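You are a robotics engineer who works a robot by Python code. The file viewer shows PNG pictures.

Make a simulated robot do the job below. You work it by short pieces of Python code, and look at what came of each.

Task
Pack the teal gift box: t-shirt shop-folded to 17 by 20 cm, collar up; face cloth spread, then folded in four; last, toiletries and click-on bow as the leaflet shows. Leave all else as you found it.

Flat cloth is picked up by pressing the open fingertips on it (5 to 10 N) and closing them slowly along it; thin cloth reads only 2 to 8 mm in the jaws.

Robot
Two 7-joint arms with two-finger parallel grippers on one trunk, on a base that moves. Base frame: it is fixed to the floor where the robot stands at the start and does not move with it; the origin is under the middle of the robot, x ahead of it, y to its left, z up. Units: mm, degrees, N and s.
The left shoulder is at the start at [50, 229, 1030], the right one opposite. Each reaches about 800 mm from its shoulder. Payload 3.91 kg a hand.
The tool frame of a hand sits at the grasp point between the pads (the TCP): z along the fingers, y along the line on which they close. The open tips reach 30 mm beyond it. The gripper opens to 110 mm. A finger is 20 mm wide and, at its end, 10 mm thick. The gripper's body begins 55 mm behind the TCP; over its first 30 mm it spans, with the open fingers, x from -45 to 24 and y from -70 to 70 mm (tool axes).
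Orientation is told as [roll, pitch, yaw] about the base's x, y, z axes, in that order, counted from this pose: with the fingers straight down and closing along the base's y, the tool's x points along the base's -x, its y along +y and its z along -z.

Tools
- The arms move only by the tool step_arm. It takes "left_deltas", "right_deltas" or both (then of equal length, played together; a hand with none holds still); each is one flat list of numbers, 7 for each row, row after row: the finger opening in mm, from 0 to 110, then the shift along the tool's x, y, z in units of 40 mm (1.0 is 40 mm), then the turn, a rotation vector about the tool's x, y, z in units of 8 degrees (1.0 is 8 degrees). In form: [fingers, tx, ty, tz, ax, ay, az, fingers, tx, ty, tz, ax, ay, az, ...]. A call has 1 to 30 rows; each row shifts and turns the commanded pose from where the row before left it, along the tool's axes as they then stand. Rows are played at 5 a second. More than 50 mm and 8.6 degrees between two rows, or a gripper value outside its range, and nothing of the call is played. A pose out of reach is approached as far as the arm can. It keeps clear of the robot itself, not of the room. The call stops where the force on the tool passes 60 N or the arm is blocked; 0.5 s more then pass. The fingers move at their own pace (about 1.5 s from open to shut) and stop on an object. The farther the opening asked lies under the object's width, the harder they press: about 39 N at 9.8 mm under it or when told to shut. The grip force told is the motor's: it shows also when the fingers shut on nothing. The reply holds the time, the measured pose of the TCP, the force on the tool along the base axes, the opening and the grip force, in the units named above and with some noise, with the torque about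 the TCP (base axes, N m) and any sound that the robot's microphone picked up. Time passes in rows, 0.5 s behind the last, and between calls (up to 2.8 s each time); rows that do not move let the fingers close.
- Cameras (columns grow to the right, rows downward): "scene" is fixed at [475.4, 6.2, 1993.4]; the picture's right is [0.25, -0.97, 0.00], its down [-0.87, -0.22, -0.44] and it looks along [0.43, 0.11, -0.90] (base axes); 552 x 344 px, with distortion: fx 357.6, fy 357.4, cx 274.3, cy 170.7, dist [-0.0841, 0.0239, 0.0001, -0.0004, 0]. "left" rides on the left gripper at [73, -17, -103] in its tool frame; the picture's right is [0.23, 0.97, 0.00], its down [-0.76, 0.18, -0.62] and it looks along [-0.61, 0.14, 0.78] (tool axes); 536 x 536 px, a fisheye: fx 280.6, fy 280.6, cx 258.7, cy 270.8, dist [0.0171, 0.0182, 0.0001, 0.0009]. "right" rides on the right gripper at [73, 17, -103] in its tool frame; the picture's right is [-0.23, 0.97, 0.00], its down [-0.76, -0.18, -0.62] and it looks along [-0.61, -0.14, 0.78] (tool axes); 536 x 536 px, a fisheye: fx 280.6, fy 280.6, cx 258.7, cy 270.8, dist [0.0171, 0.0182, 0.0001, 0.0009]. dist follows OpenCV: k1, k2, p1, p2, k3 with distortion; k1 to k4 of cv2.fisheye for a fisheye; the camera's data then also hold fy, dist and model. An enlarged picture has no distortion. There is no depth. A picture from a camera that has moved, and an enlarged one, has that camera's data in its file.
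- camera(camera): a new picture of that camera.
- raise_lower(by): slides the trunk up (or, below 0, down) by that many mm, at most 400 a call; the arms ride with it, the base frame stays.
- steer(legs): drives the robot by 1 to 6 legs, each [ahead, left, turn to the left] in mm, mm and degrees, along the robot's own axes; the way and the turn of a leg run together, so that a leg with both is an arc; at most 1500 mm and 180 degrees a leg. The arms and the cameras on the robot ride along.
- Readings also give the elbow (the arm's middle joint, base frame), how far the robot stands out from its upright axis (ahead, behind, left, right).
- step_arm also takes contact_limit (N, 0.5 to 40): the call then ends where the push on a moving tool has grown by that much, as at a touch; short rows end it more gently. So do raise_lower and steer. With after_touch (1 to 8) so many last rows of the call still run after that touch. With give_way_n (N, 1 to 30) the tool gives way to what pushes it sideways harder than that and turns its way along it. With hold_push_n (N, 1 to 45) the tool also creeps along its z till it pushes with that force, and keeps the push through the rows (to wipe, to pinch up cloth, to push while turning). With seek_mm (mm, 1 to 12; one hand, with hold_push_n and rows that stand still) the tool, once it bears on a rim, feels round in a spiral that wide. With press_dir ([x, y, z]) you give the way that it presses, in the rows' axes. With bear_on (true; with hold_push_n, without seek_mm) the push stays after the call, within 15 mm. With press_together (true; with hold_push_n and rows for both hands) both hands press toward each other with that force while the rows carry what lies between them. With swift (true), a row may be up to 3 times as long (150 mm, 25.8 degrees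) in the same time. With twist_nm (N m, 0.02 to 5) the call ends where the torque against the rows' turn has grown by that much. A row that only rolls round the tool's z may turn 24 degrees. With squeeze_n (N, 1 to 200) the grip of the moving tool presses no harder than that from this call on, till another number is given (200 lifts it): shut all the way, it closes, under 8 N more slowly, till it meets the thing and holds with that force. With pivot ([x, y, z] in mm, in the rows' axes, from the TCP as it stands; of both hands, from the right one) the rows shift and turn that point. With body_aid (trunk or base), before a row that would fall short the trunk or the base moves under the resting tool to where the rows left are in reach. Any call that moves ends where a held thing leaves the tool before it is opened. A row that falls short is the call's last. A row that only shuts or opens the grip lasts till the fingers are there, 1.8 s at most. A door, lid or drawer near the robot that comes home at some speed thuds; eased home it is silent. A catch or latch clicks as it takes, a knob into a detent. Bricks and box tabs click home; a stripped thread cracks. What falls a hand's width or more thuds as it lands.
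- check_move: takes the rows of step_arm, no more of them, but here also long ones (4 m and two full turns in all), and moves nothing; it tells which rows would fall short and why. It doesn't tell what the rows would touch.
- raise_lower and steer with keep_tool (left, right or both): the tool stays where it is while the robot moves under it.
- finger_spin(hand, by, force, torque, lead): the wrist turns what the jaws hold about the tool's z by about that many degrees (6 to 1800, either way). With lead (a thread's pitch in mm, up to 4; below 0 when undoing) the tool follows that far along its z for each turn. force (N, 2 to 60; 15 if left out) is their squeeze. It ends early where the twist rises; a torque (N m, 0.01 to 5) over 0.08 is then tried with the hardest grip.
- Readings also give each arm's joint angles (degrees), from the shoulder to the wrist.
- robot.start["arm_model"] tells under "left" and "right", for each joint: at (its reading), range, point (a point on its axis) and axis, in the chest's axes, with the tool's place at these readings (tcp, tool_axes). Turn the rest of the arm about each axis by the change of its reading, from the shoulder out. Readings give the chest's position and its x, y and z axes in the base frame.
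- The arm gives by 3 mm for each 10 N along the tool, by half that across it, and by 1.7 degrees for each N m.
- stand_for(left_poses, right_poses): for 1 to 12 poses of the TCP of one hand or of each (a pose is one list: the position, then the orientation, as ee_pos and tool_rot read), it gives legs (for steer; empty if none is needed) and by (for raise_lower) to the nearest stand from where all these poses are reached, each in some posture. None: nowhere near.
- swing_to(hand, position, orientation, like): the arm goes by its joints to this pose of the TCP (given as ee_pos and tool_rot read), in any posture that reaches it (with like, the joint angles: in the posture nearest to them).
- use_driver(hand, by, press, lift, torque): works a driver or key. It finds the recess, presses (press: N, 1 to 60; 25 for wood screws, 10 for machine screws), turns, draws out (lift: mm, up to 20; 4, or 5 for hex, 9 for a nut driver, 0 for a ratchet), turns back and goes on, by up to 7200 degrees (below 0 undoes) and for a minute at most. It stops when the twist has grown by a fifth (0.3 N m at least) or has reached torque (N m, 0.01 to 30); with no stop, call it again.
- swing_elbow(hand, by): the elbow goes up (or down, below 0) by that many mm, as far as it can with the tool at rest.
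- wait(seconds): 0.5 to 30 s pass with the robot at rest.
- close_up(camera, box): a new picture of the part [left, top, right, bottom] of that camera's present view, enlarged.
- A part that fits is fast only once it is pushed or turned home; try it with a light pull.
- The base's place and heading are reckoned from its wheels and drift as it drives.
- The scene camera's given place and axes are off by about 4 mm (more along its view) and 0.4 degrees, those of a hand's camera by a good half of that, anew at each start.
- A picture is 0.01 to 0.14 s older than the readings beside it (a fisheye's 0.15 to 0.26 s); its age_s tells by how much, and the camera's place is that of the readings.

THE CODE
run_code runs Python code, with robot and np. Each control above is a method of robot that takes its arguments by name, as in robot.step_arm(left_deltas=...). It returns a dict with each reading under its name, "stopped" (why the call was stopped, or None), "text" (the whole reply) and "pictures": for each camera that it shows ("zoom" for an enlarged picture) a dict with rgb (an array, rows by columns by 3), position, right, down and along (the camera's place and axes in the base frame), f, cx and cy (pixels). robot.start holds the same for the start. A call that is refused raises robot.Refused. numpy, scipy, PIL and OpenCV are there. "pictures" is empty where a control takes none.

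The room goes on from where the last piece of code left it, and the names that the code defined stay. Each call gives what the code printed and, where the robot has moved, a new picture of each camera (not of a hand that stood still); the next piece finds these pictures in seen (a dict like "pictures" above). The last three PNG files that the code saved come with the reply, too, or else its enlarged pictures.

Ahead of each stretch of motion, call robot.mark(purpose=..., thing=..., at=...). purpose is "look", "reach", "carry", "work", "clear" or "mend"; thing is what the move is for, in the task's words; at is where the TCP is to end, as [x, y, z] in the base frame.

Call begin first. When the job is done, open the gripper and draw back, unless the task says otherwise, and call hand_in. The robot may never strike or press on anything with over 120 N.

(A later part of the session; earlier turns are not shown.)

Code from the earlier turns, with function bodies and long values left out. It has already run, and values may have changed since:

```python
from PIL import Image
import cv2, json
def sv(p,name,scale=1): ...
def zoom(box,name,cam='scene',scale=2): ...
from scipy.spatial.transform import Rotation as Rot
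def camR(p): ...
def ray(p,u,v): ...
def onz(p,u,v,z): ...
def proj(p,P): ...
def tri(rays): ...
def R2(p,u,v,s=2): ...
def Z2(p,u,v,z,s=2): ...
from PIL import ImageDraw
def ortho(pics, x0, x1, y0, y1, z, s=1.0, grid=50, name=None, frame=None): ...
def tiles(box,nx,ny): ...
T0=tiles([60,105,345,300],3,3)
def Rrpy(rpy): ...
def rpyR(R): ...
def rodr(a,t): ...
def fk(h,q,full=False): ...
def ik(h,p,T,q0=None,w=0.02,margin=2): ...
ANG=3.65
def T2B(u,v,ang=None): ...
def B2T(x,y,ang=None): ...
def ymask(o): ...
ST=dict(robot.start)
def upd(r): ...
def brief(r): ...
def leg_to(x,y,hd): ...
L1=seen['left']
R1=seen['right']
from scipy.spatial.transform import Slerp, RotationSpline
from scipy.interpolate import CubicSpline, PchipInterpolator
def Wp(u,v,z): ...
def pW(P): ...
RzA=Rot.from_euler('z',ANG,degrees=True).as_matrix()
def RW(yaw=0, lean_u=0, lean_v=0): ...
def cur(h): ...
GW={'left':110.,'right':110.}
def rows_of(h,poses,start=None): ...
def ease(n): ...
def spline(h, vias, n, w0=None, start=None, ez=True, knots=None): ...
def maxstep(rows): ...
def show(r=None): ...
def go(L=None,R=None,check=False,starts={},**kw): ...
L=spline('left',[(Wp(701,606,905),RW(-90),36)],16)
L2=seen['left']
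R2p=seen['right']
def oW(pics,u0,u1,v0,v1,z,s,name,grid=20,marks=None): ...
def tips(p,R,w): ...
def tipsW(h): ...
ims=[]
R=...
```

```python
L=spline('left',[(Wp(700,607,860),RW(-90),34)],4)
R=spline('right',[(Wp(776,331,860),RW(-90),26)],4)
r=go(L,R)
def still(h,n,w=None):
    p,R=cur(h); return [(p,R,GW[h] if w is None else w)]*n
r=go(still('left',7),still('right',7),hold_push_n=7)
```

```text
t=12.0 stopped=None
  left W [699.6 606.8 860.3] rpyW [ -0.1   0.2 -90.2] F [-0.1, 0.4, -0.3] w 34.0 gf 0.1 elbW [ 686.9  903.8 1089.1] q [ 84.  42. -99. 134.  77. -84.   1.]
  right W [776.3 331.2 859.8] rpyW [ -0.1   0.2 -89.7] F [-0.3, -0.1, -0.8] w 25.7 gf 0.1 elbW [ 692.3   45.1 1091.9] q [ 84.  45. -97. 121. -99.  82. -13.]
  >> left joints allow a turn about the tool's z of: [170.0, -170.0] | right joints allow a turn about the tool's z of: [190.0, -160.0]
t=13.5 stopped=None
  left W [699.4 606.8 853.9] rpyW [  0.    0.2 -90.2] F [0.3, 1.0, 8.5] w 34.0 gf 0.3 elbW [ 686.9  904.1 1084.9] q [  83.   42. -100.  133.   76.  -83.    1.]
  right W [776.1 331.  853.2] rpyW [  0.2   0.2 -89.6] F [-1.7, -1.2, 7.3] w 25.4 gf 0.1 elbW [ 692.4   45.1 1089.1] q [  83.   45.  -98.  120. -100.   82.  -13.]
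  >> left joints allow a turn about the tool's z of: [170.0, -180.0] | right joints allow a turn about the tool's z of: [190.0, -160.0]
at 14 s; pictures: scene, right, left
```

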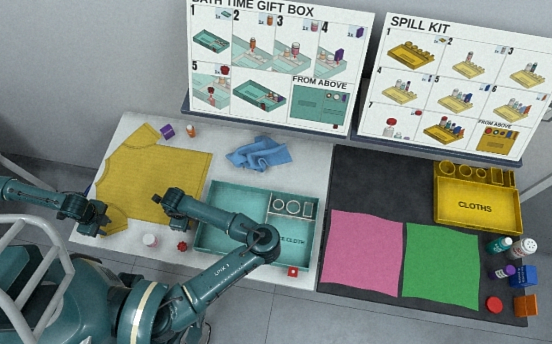

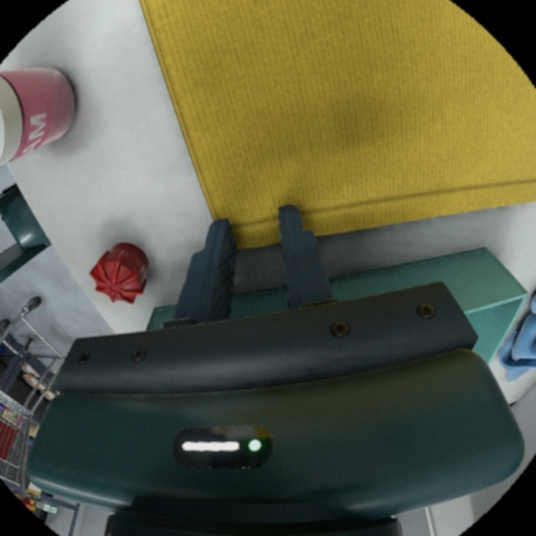

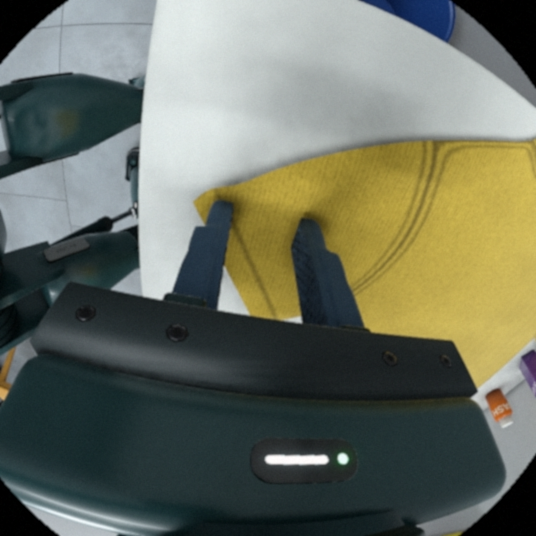

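```python
def pinch_rows(h,n,shift_dir=1.0,tail=2,wend=0):
    # shift_dir: +1 keeps the +y(tool) finger still, -1 the other, 0 symmetric
    p,R=cur(h); w0=GW[h]; out=[]
    for i in range(1,n+1):
        w=w0+(wend-w0)*i/n
        out.append((p+R[:,1]*shift_dir*min((w0-w)/2,(w0-3)/2),R,w))
    return out+[out[-1]]*tail
robot.mark(purpose='work',thing='t-shirt (pinch near side)',at=list(Wp(715,607,853)))
r=go(pinch_rows('left',8),pinch_rows('right',8),hold_push_n=7)
def two(name='c.png',box=[150,120,380,330]):
    ims=[np.array(Image.fromarray(robot.close_up(camera=h,box=box)['pictures']['zoom']['rgb']).resize((750,750),Image.LANCZOS)) for h in('left','right')]
    sv(np.hstack(ims),name)
two()
```

```text
t=20.5 stopped=None
  left W [714.7 606.6 853.9] rpyW [ -0.2  -0.1 -90.2] F [-1.8, 0.1, 6.8] w 4.0 gf 4.2 elbW [ 687.9  903.1 1086. ] q [ 83.  42. -99. 130.  77. -83.  -2.]
  right W [786.6 331.6 853.5] rpyW [  0.2   0.3 -89.6] F [-1.6, 0.7, 5.9] w 5.3 gf 7.9 elbW [ 694.4   48.  1088. ] q [  83.   44.  -97.  118. -100.   82.  -15.]
  >> left joints allow a turn about the tool's z of: [170.0, -180.0] | right joints allow a turn about the tool's z of: [190.0, -160.0]
at 21 s; pictures: scene, right, left, c.png
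```

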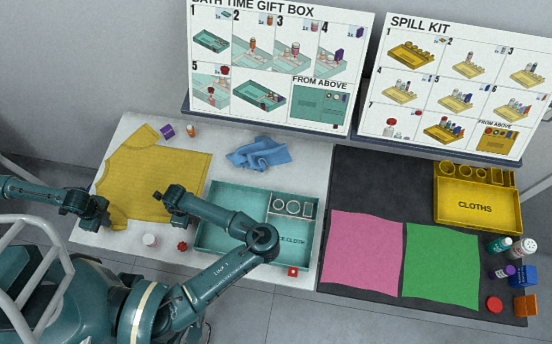

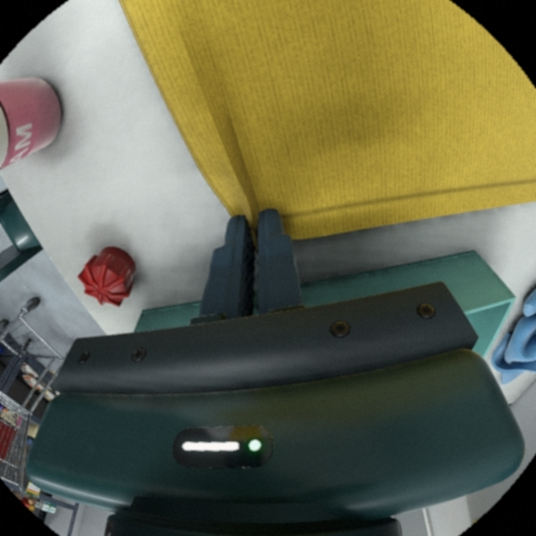

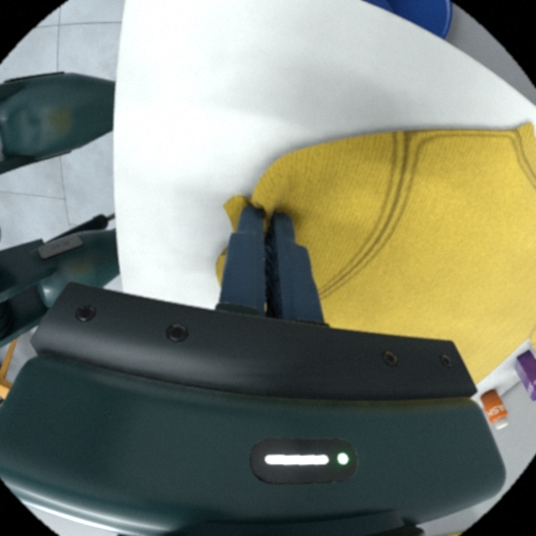

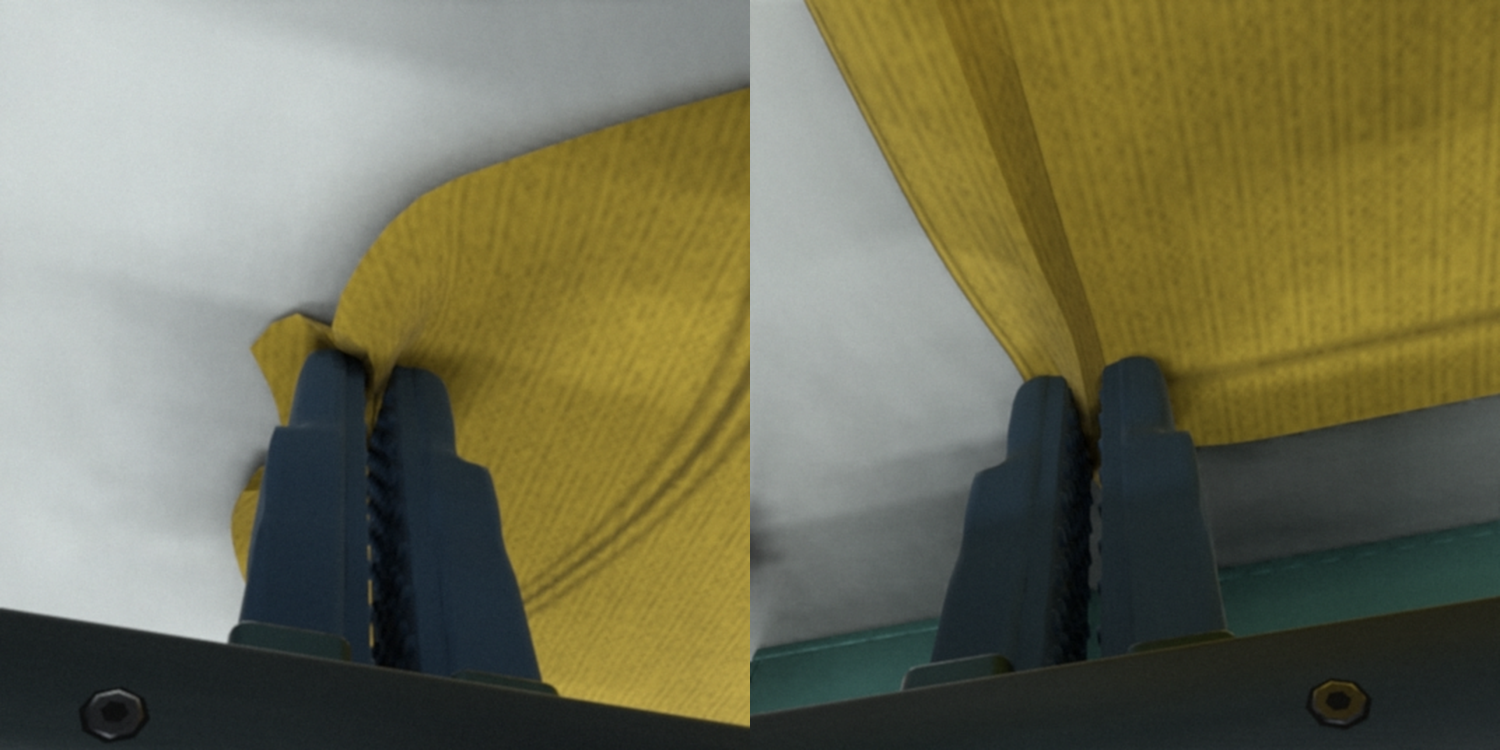

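```python
ZC=823.5
def tipPose(u,v,zt,R,w): return (Wp(u,v,zt)-R[:,2]*30,R,w)
def foldarc(u0,u1,v,ths,zend,tilt,k=0.85,yaw=-90,z0=ZC,v1=None,w=0,kmin=0):
    out=[]; r=(u1-u0)/2
    for th in ths:
        t=np.radians(th); s=th/180
        u=u0+r*(1-np.cos(t)); sh=np.sin(t) if th<=90 else (0.6*np.sin(t)+0.4*(1+np.cos(t)))
        z=z0+max(k*abs(r),kmin)*sh+(zend-z0)*min(1,s*1.0)
        f=np.clip((s-0.15)/0.7,0,1); f=3*f*f-2*f**3
        out.append(tipPose(u,v if v1 is None else v+(v1-v)*s,z,RW(yaw,lean_u=tilt*f),w))
    return out
ths=np.linspace(0,180,21)[1:]
FL=foldarc(714.7,911,606.7,ths,ZC+10,-25); FR=foldarc(786.6,849,331.5,ths,ZC+10,-25)
go(FL,FR,check=True)
robot.mark(purpose='work',thing='t-shirt (fold near side in)',at=list(FL[-1][0]))
r=go(FL[:10],FR[:10]); two(box=[100,20,480,330])
```

```text
{'left_deltas': array([17.6,  2.7]), 'right_deltas': array([6.5, 2.7])}
every row is in reach
t=23.6 stopped=None
  left W [819.3 607.  937.8] rpyW [-12.4   0.  -90. ] F [-0.4, 0.0, -1.0] w 4.0 gf 4.2 elbW [ 714.   869.3 1123.3] q [ 91.  35. -90. 100. 102. -95. -25.]
  right W [825.  330.4 879.9] rpyW [-12.6   0.  -90.1] F [-0.7, 0.3, -0.4] w 5.0 gf 6.7 elbW [ 713.8   72.6 1097.1] q [ 86.  39. -94. 101. -83.  90. -27.]
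  >> left joints allow a turn about the tool's z of: [140.0, -200.0] | right joints allow a turn about the tool's z of: [200.0, -140.0]
at 24 s; pictures: scene, right, left, c.png
```

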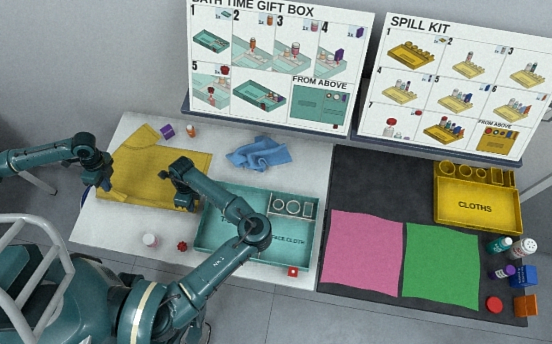

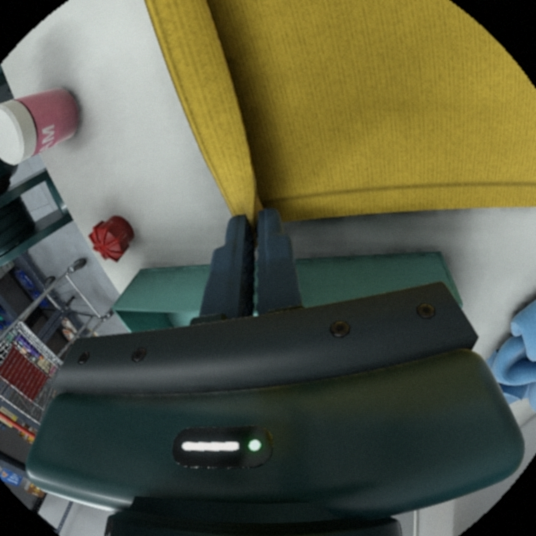

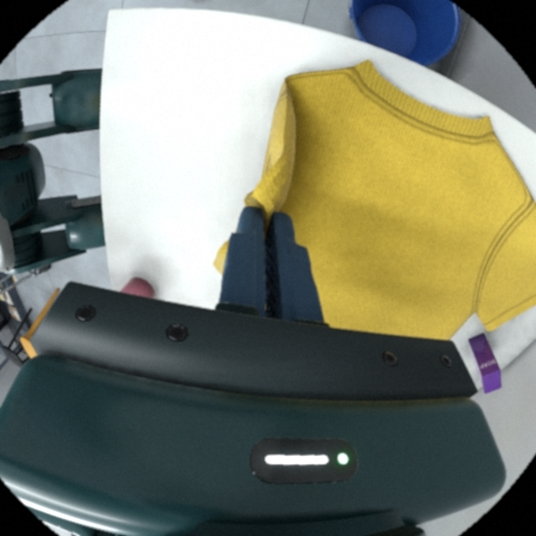

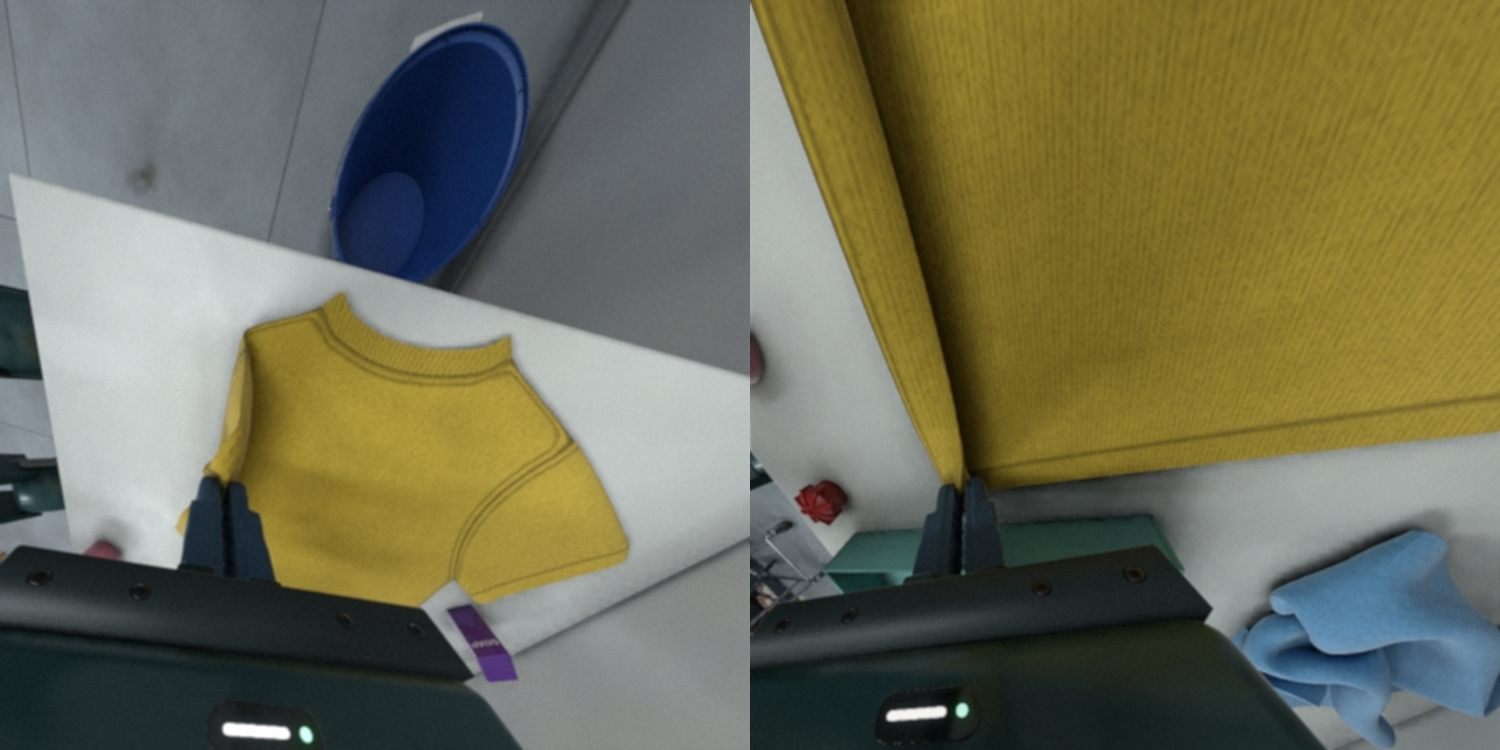

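```python
a=zoom([90,135,215,225],'a.png')
b=zoom([130,0,330,230],'b.png',cam='right',scale=1.5)
```

```text
a.png 3.76 times; it has an f, cx and cy of its own 1346.0 742.6 137.3 (347, 552, 3)
b.png 1.42 times; it has an f, cx and cy of its own 397.1 335.7 594.1 (536, 536, 3)
at 25 s; pictures: a.png, b.png
```

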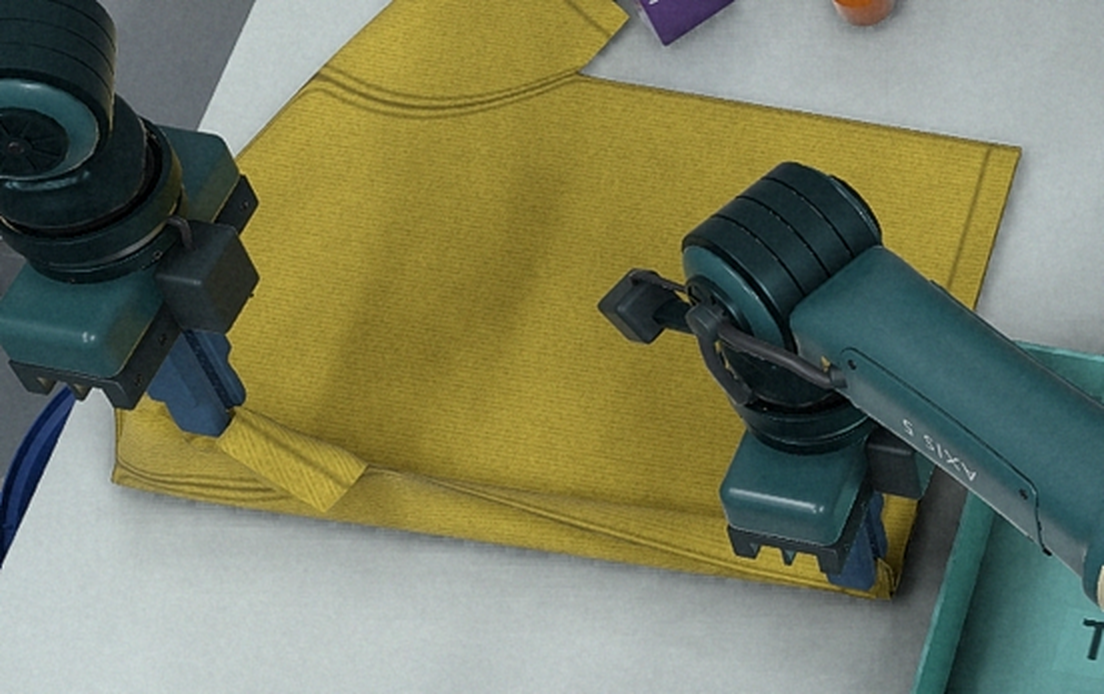

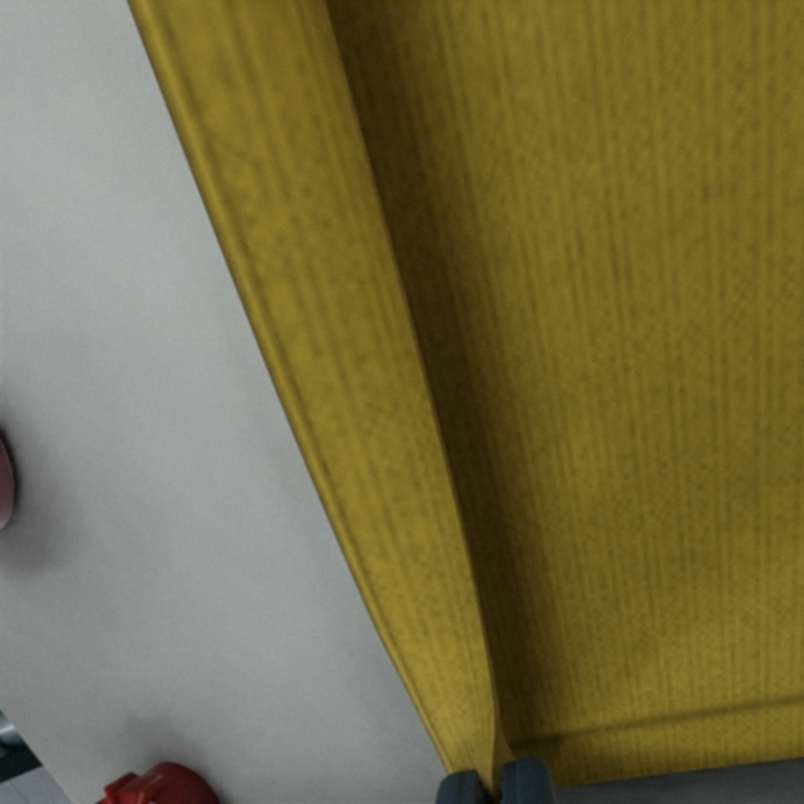

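```python
r=go(FL[10:],FR[10:]); two(box=[100,20,480,330])
a=zoom([90,135,215,225],'a.png')
oW(seen['left'],700,1000,500,760,ZC+2,3,'b.png',marks=tipsW('left'))
```

```text
t=27.5 stopped=None
  left W [923.8 607.  861.2] rpyW [-25.    0.5 -90. ] F [-0.2, 0.1, -0.1] w 4.0 gf 4.2 elbW [ 753.1  763.7 1080.9] q [  83.   14.  -94.   50.  103. -102.  -54.]
  right W [861.6 331.6 860.8] rpyW [-25.1  -0.3 -90.1] F [-0.4, 0.6, 0.1] w 5.0 gf 6.7 elbW [ 737.8  117.3 1081. ] q [ 82.  29. -94.  78. -76.  98. -40.]
  >> left joints allow a turn about the tool's z of: [120.0, -230.0] | right joints allow a turn about the tool's z of: [230.0, -130.0]
a.png 3.76 times; it has an f, cx and cy of its own 1346.0 742.6 137.3 (347, 552, 3)
at 28 s; pictures: scene, right, left, c.png, a.png, b.png
```

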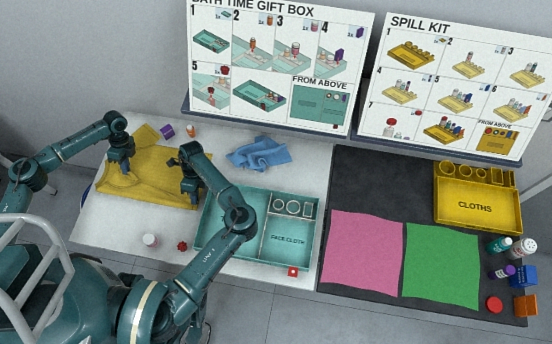

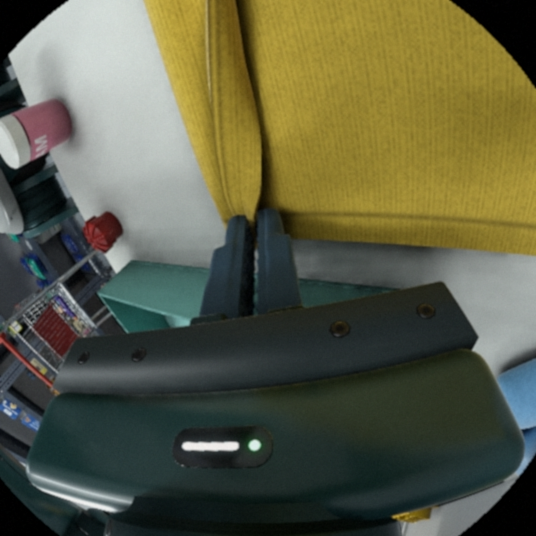

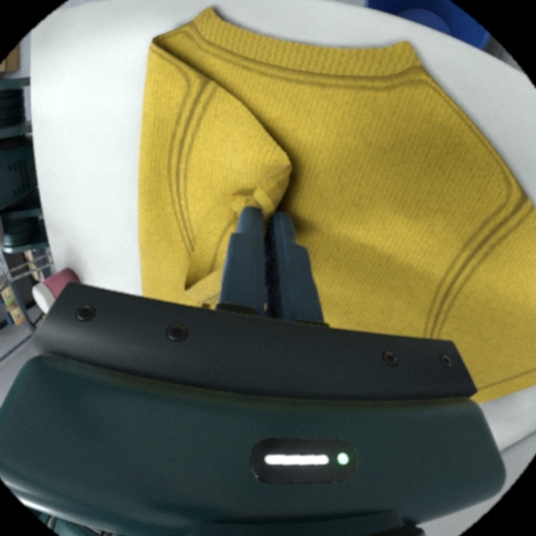

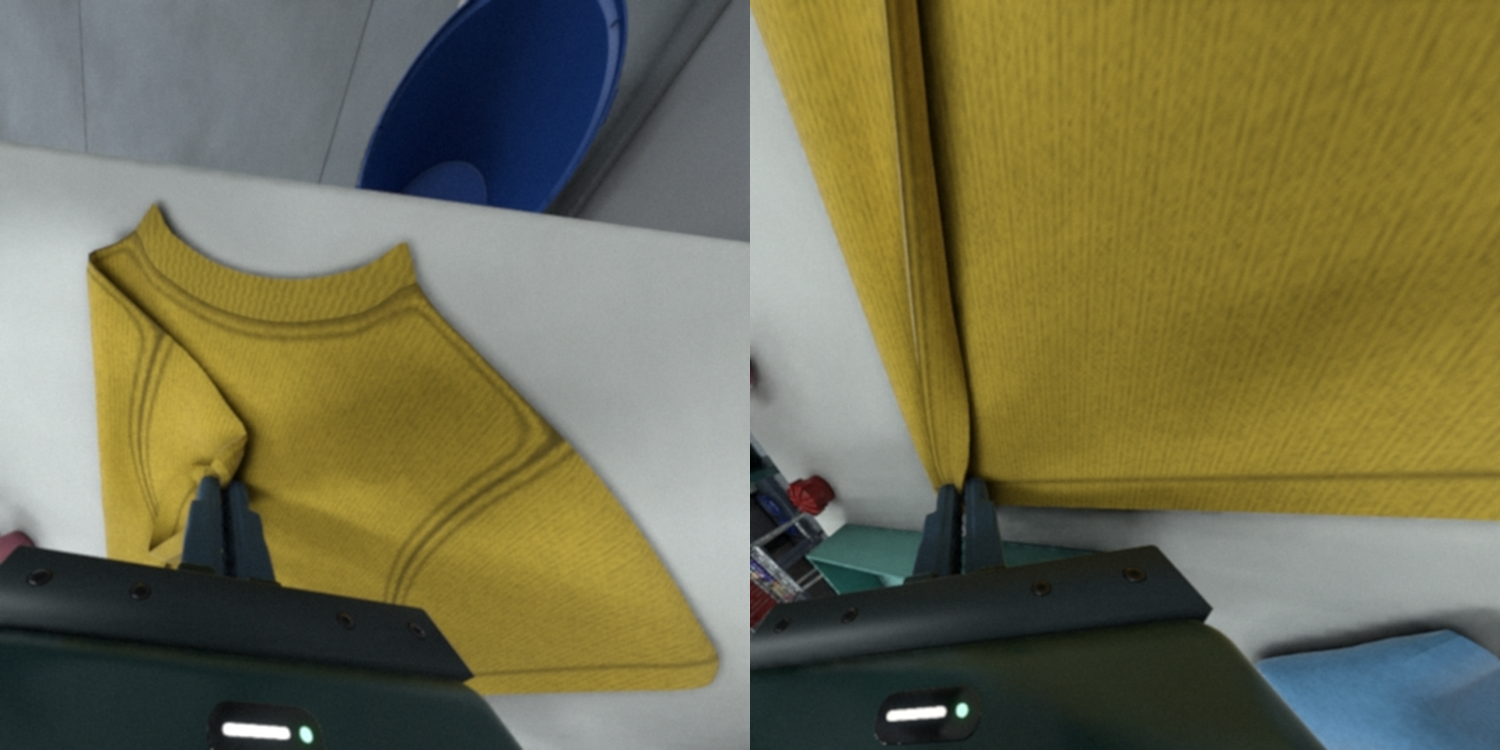

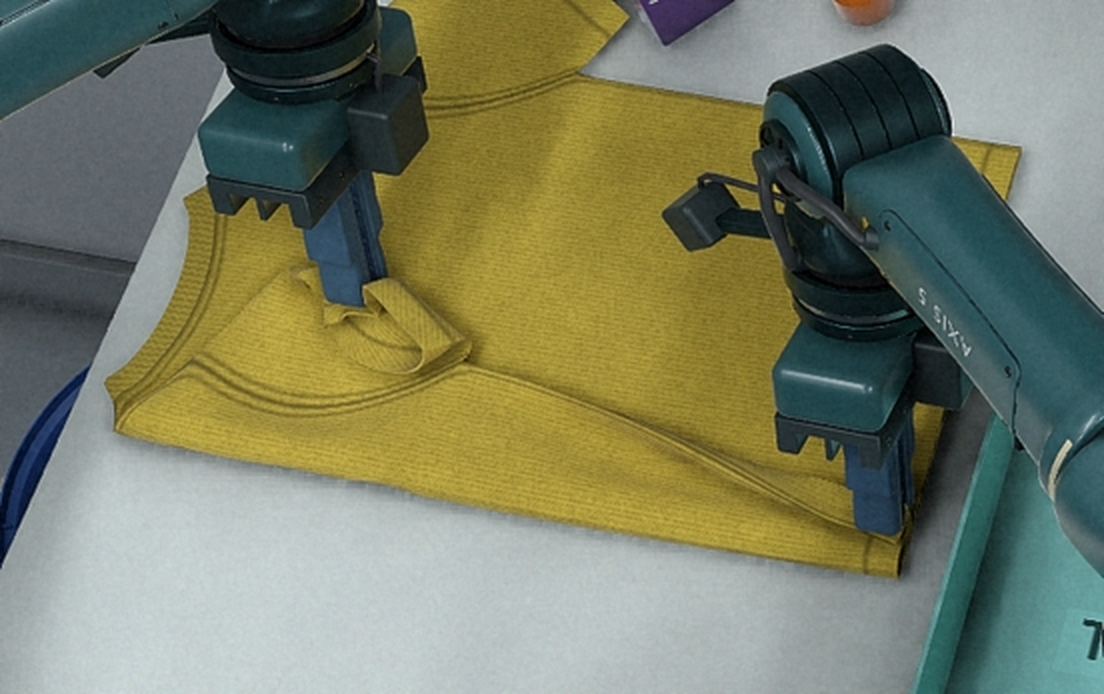

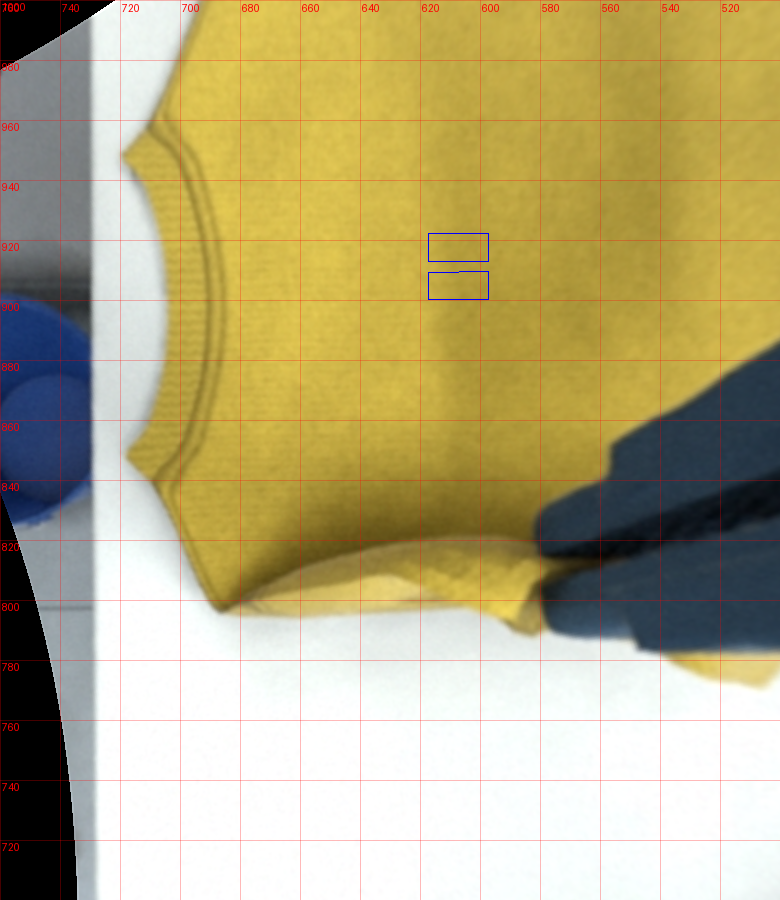

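```python
def sceneW(box,nx=2,ny=2): return tiles(box,nx,ny)
def edge_profile(raw,u1,v1,s,vs,mask=ymask):
    m=mask(raw); out=[]
    for v in vs:
        col=m[:,int((v1-v)*s)]; idx=np.nonzero(col)[0]
        if len(idx): out.append((v,round(u1-(idx.max()+1)/s,1),round(u1-idx.min()/s,1)))
    return out
T=sceneW([85,120,220,225])
raw=oW(T,760,1180,290,750,ZC,2.5,'a.png')
print(edge_profile(raw,1180,750,2.5,range(330,700,40)))
raw0=oW(T0,660,1180,290,750,ZC,2.5,None)
print(edge_profile(raw0,1180,750,2.5,range(330,700,40)))
```

```text
[(330, np.float64(835.2), np.float64(1063.6)), (370, np.float64(834.4), np.float64(891.2)), (410, np.float64(834.0), np.float64(968.4)), (450, np.float64(833.6), np.float64(1050.0)), (490, np.float64(833.6), np.float64(1062.8)), (530, np.float64(833.6), np.float64(1062.8)), (570, np.float64(836.0), np.float64(1121.2)), (610, np.float64(836.0), np.float64(1146.0)), (650, np.float64(835.6), np.float64(1100.8)), (690, np.float64(836.8), np.float64(957.6))]
[(330, np.float64(765.2), np.float64(1065.2)), (370, np.float64(765.2), np.float64(1065.2)), (410, np.float64(764.8), np.float64(1064.8)), (450, np.float64(765.2), np.float64(1064.8)), (490, np.float64(764.8), np.float64(1065.2)), (530, np.float64(764.4), np.float64(1065.2)), (570, np.float64(705.2), np.float64(1124.0)), (610, np.float64(680.4), np.float64(1149.6)), (650, np.float64(729.2), np.float64(1104.4)), (690, np.float64(813.2), np.float64(1018.8))]
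at 28 s; pictures: a.png
```

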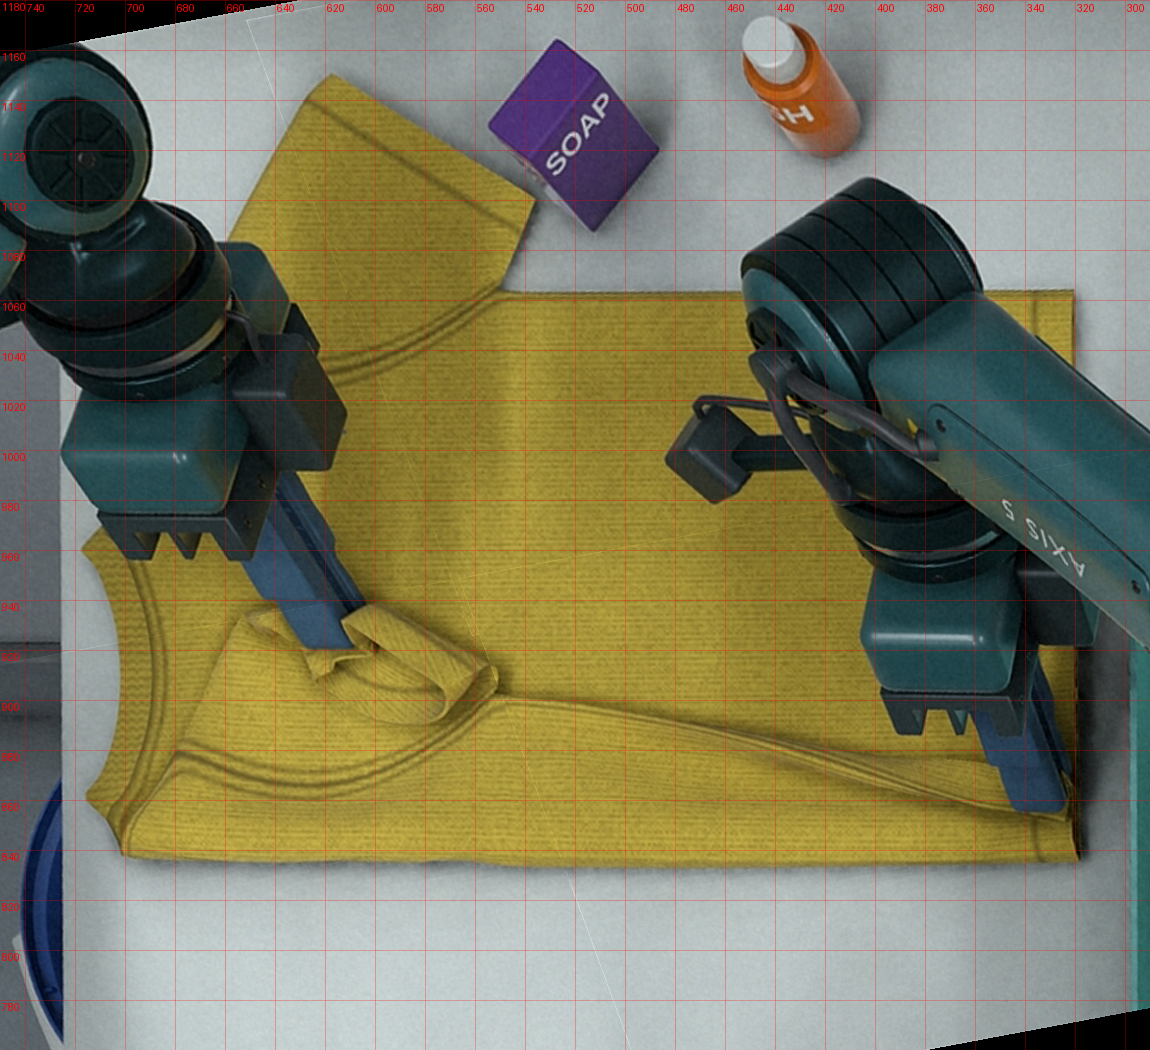

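```python
robot.mark(purpose='clear',thing='t-shirt (let go of near side)',at=list(Wp(975,607,930)))
def rel_path(u,v,zt,sw,lean0,yaw=-90,sgn=1,w=30,zup=75,wend=30):
    out=[]
    # open with the outer finger at rest, then sweep inward and rise
    for ww in (8,16,w):
        out.append(tipPose(u+sgn*(ww-4)/2,v,zt+ (ww-4)/2*0.15,RW(yaw,lean_u=lean0*(1-ww/100)),ww))
    u1=u+sgn*(w-4)/2; l1=lean0*(1-w/100)
    for f,dz in((0.3,0),(0.6,0),(0.9,2),(1.1,10),(1.25,28),(1.35,50),(1.4,zup-8),(1.42,zup)):
        out.append(tipPose(u1+sgn*sw*f,v,zt+2+dz,RW(yaw,lean_u=l1*max(0,1-f/1.3)),w if dz<20 else wend))
    return out
L=rel_path(911,606.7,ZC+10,36,-25,wend=30); R=rel_path(849,331.5,ZC+10,30,-25,wend=26)
go(L,R,check=True)
r=go(L,R)
T=sceneW([85,120,220,225])
raw=oW(T,760,1180,290,750,ZC,2.5,'a.png')
print(edge_profile(raw,1180,750,2.5,range(330,700,40)))
```

```text
{'left_deltas': array([22.2,  4. ]), 'right_deltas': array([22.2,  4. ])}
every row is in reach
t=31.1 stopped=None
  left W [975.1 606.9 939.8] rpyW [  0.1  -0.4 -90. ] F [-0.4, 0.3, -0.3] w 30.4 gf 0.1 elbW [ 745.5  802.2 1136.1] q [ 93.  21. -94.  66.  94. -88. -46.]
  right W [904.4 331.7 941.4] rpyW [  0.    0.2 -89.9] F [-0.7, 0.3, -0.6] w 25.7 gf 0.1 elbW [ 725.3   88.9 1129.8] q [ 92.  35. -91.  92. -89.  90. -33.]
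  >> left joints allow a turn about the tool's z of: [120.0, -220.0] | right joints allow a turn about the tool's z of: [200.0, -130.0]
[(330, np.float64(834.4), np.float64(1063.6)), (370, np.float64(834.0), np.float64(927.2)), (410, np.float64(833.6), np.float64(928.0)), (450, np.float64(833.2), np.float64(995.6)), (490, np.float64(833.2), np.float64(1041.2)), (530, np.float64(833.2), np.float64(1038.8)), (570, np.float64(836.0), np.float64(1121.2)), (610, np.float64(835.6), np.float64(1146.0)), (650, np.float64(835.2), np.float64(1100.4)), (690, np.float64(836.4), np.float64(1011.6))]
at 31 s; pictures: scene, right, left, a.png
```

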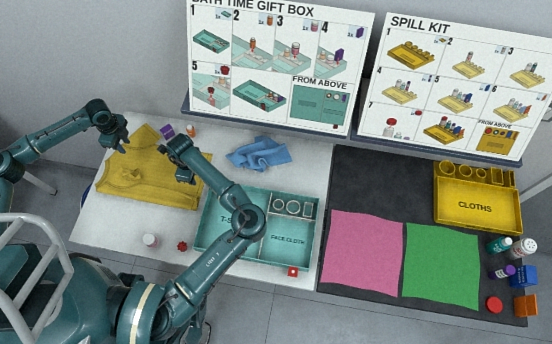

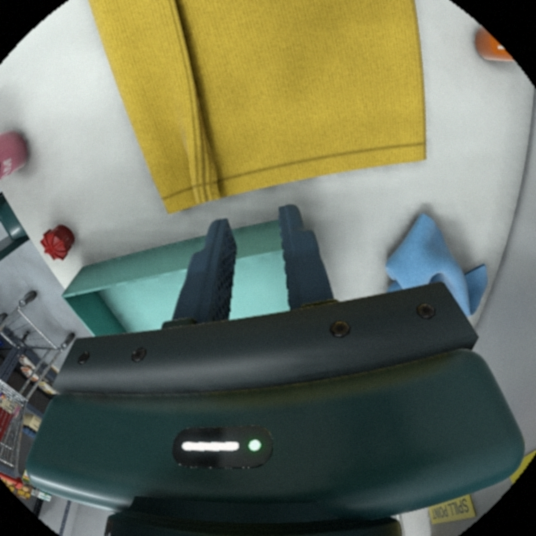

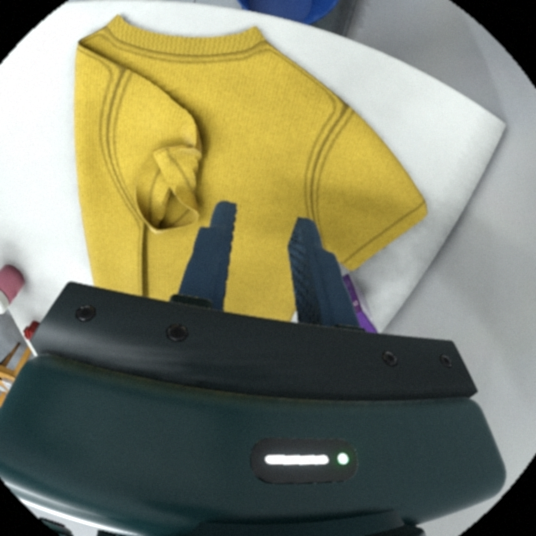

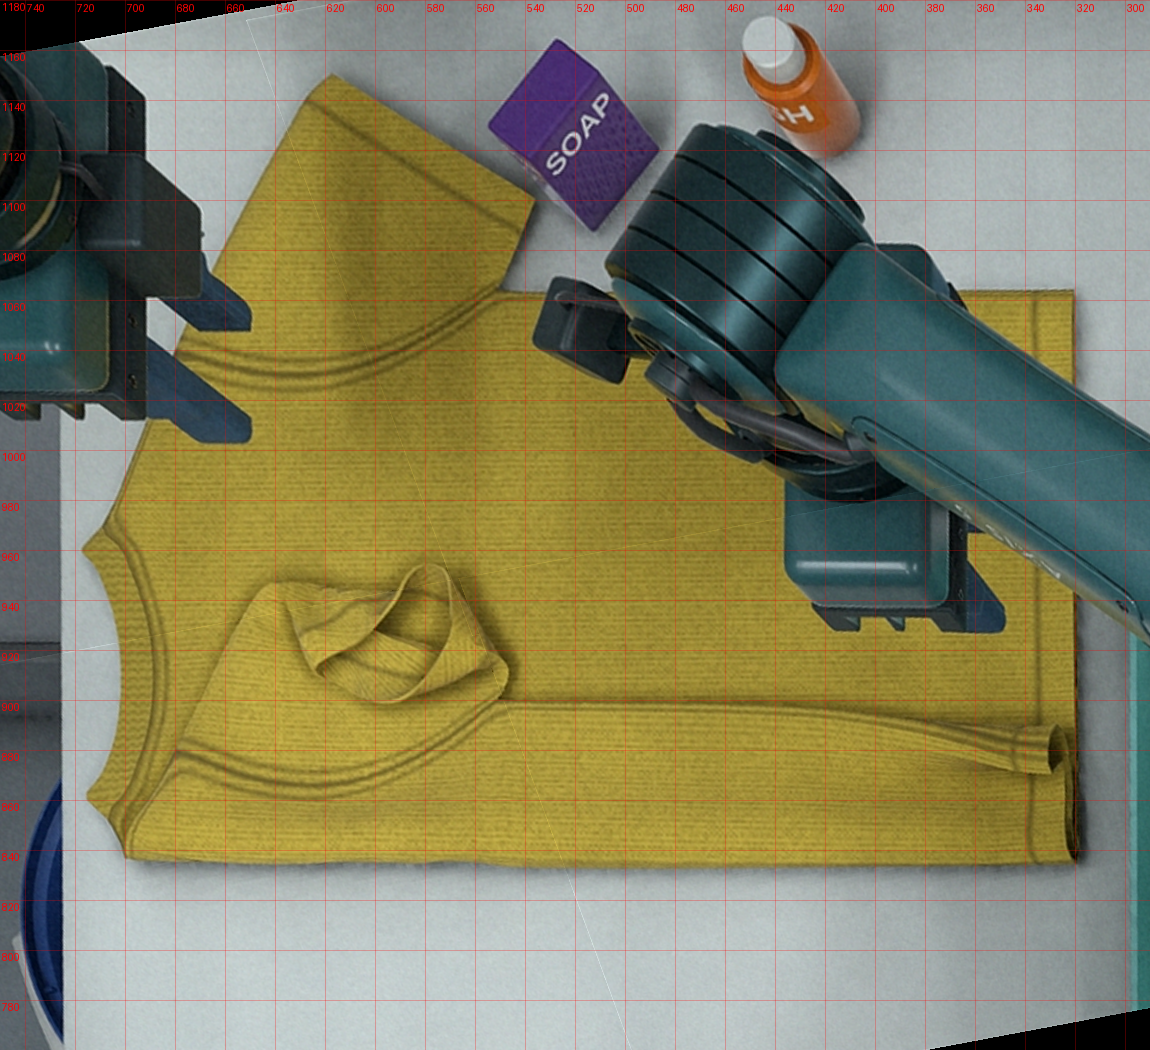

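```python
a=zoom([108,158,152,192],'a.png')
b=zoom([178,185,212,215],'b.png')
ims=[np.array(Image.fromarray(robot.close_up(camera=h,box=box)['pictures']['zoom']['rgb']).resize((750,750),Image.LANCZOS)) for h,box in(('left',[110,110,240,250]),('right',[150,120,250,225]))]
sv(np.hstack(ims),'c.png')
```

```text
a.png 10.01 times; it has an f, cx and cy of its own 3579.3 1740.4 129.2 (347, 552, 3)
b.png 11.43 times; it has an f, cx and cy of its own 4087.8 1187.2 -163.5 (347, 552, 3)
at 31 s; pictures: a.png, b.png, c.png
```

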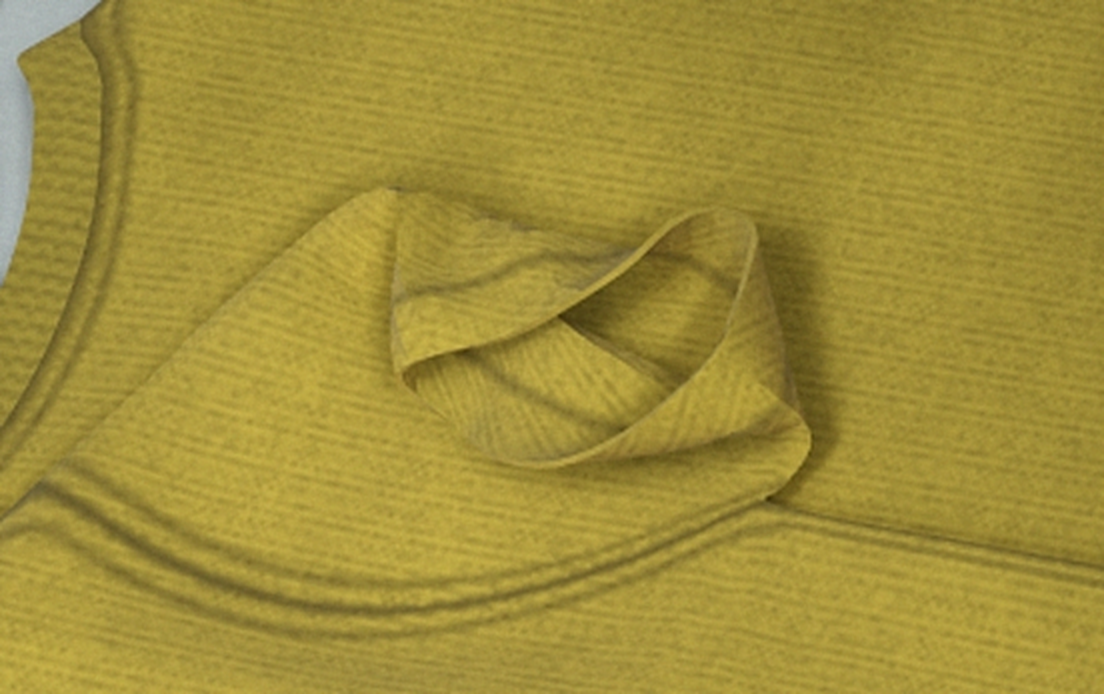

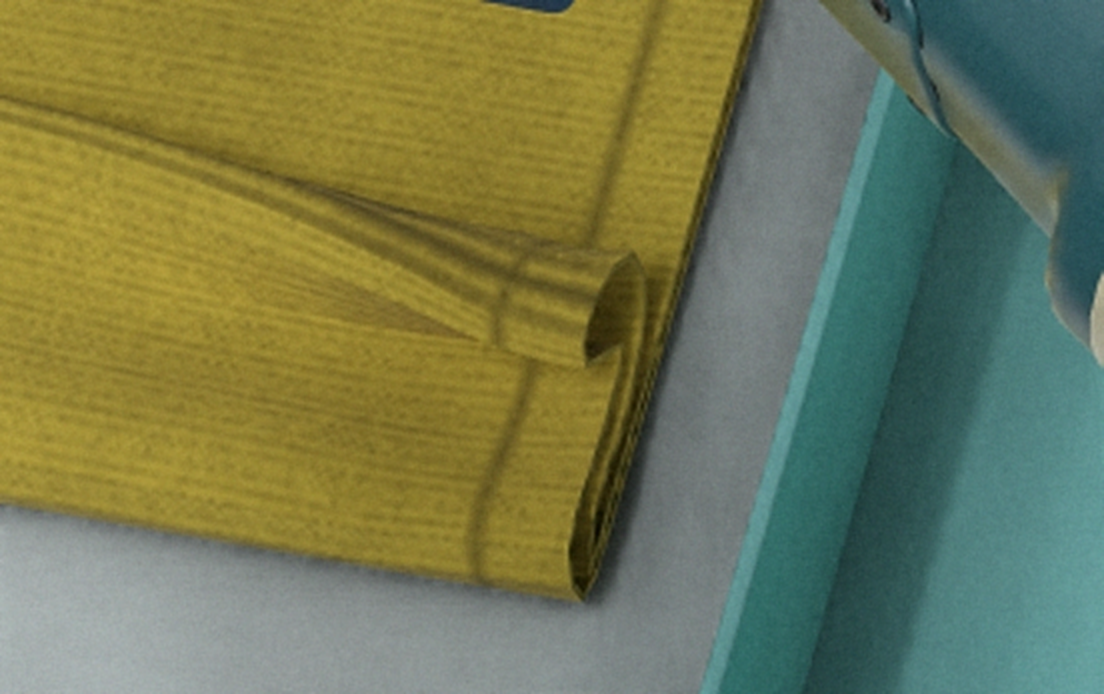

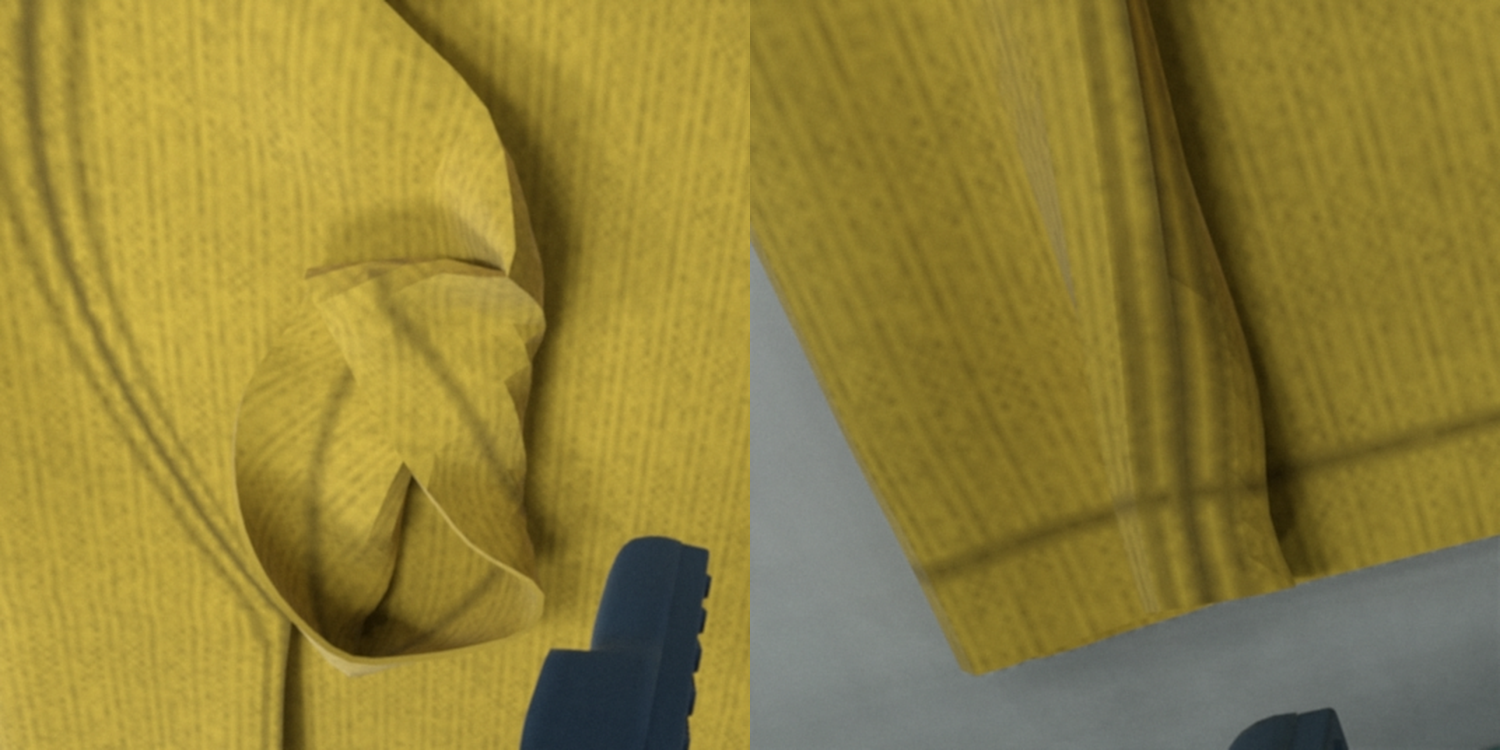

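```python
za=a; zb=b
zl=robot.close_up(camera='left',box=[110,110,240,250])['pictures']['zoom']; zr=robot.close_up(camera='right',box=[150,120,250,225])['pictures']['zoom']
k=750/536
L3=robot.camera(camera='left')['pictures']['left']; R3=robot.camera(camera='right')['pictures']['right']
def regist(raw_a,raw_b,mask=None):
    ga=cv2.cvtColor(raw_a,cv2.COLOR_RGB2GRAY).astype(np.float32); gb=cv2.cvtColor(raw_b,cv2.COLOR_RGB2GRAY).astype(np.float32)
    return cv2.phaseCorrelate(ga,gb)
oW(L3,760,1180,290,750,ZC,2.5,'a.png',marks=tipsW('left'))
oW(R3,760,1180,290,750,ZC,2.5,'b.png',marks=tipsW('right'))
def shifted(p,du,dv,dz=0):
    q=dict(p); x,y=T2B(du,dv); q['position']=np.array(p['position'])+np.array([x,y,dz]); return q
```

```text
at 31 s; pictures: a.png, b.png
```

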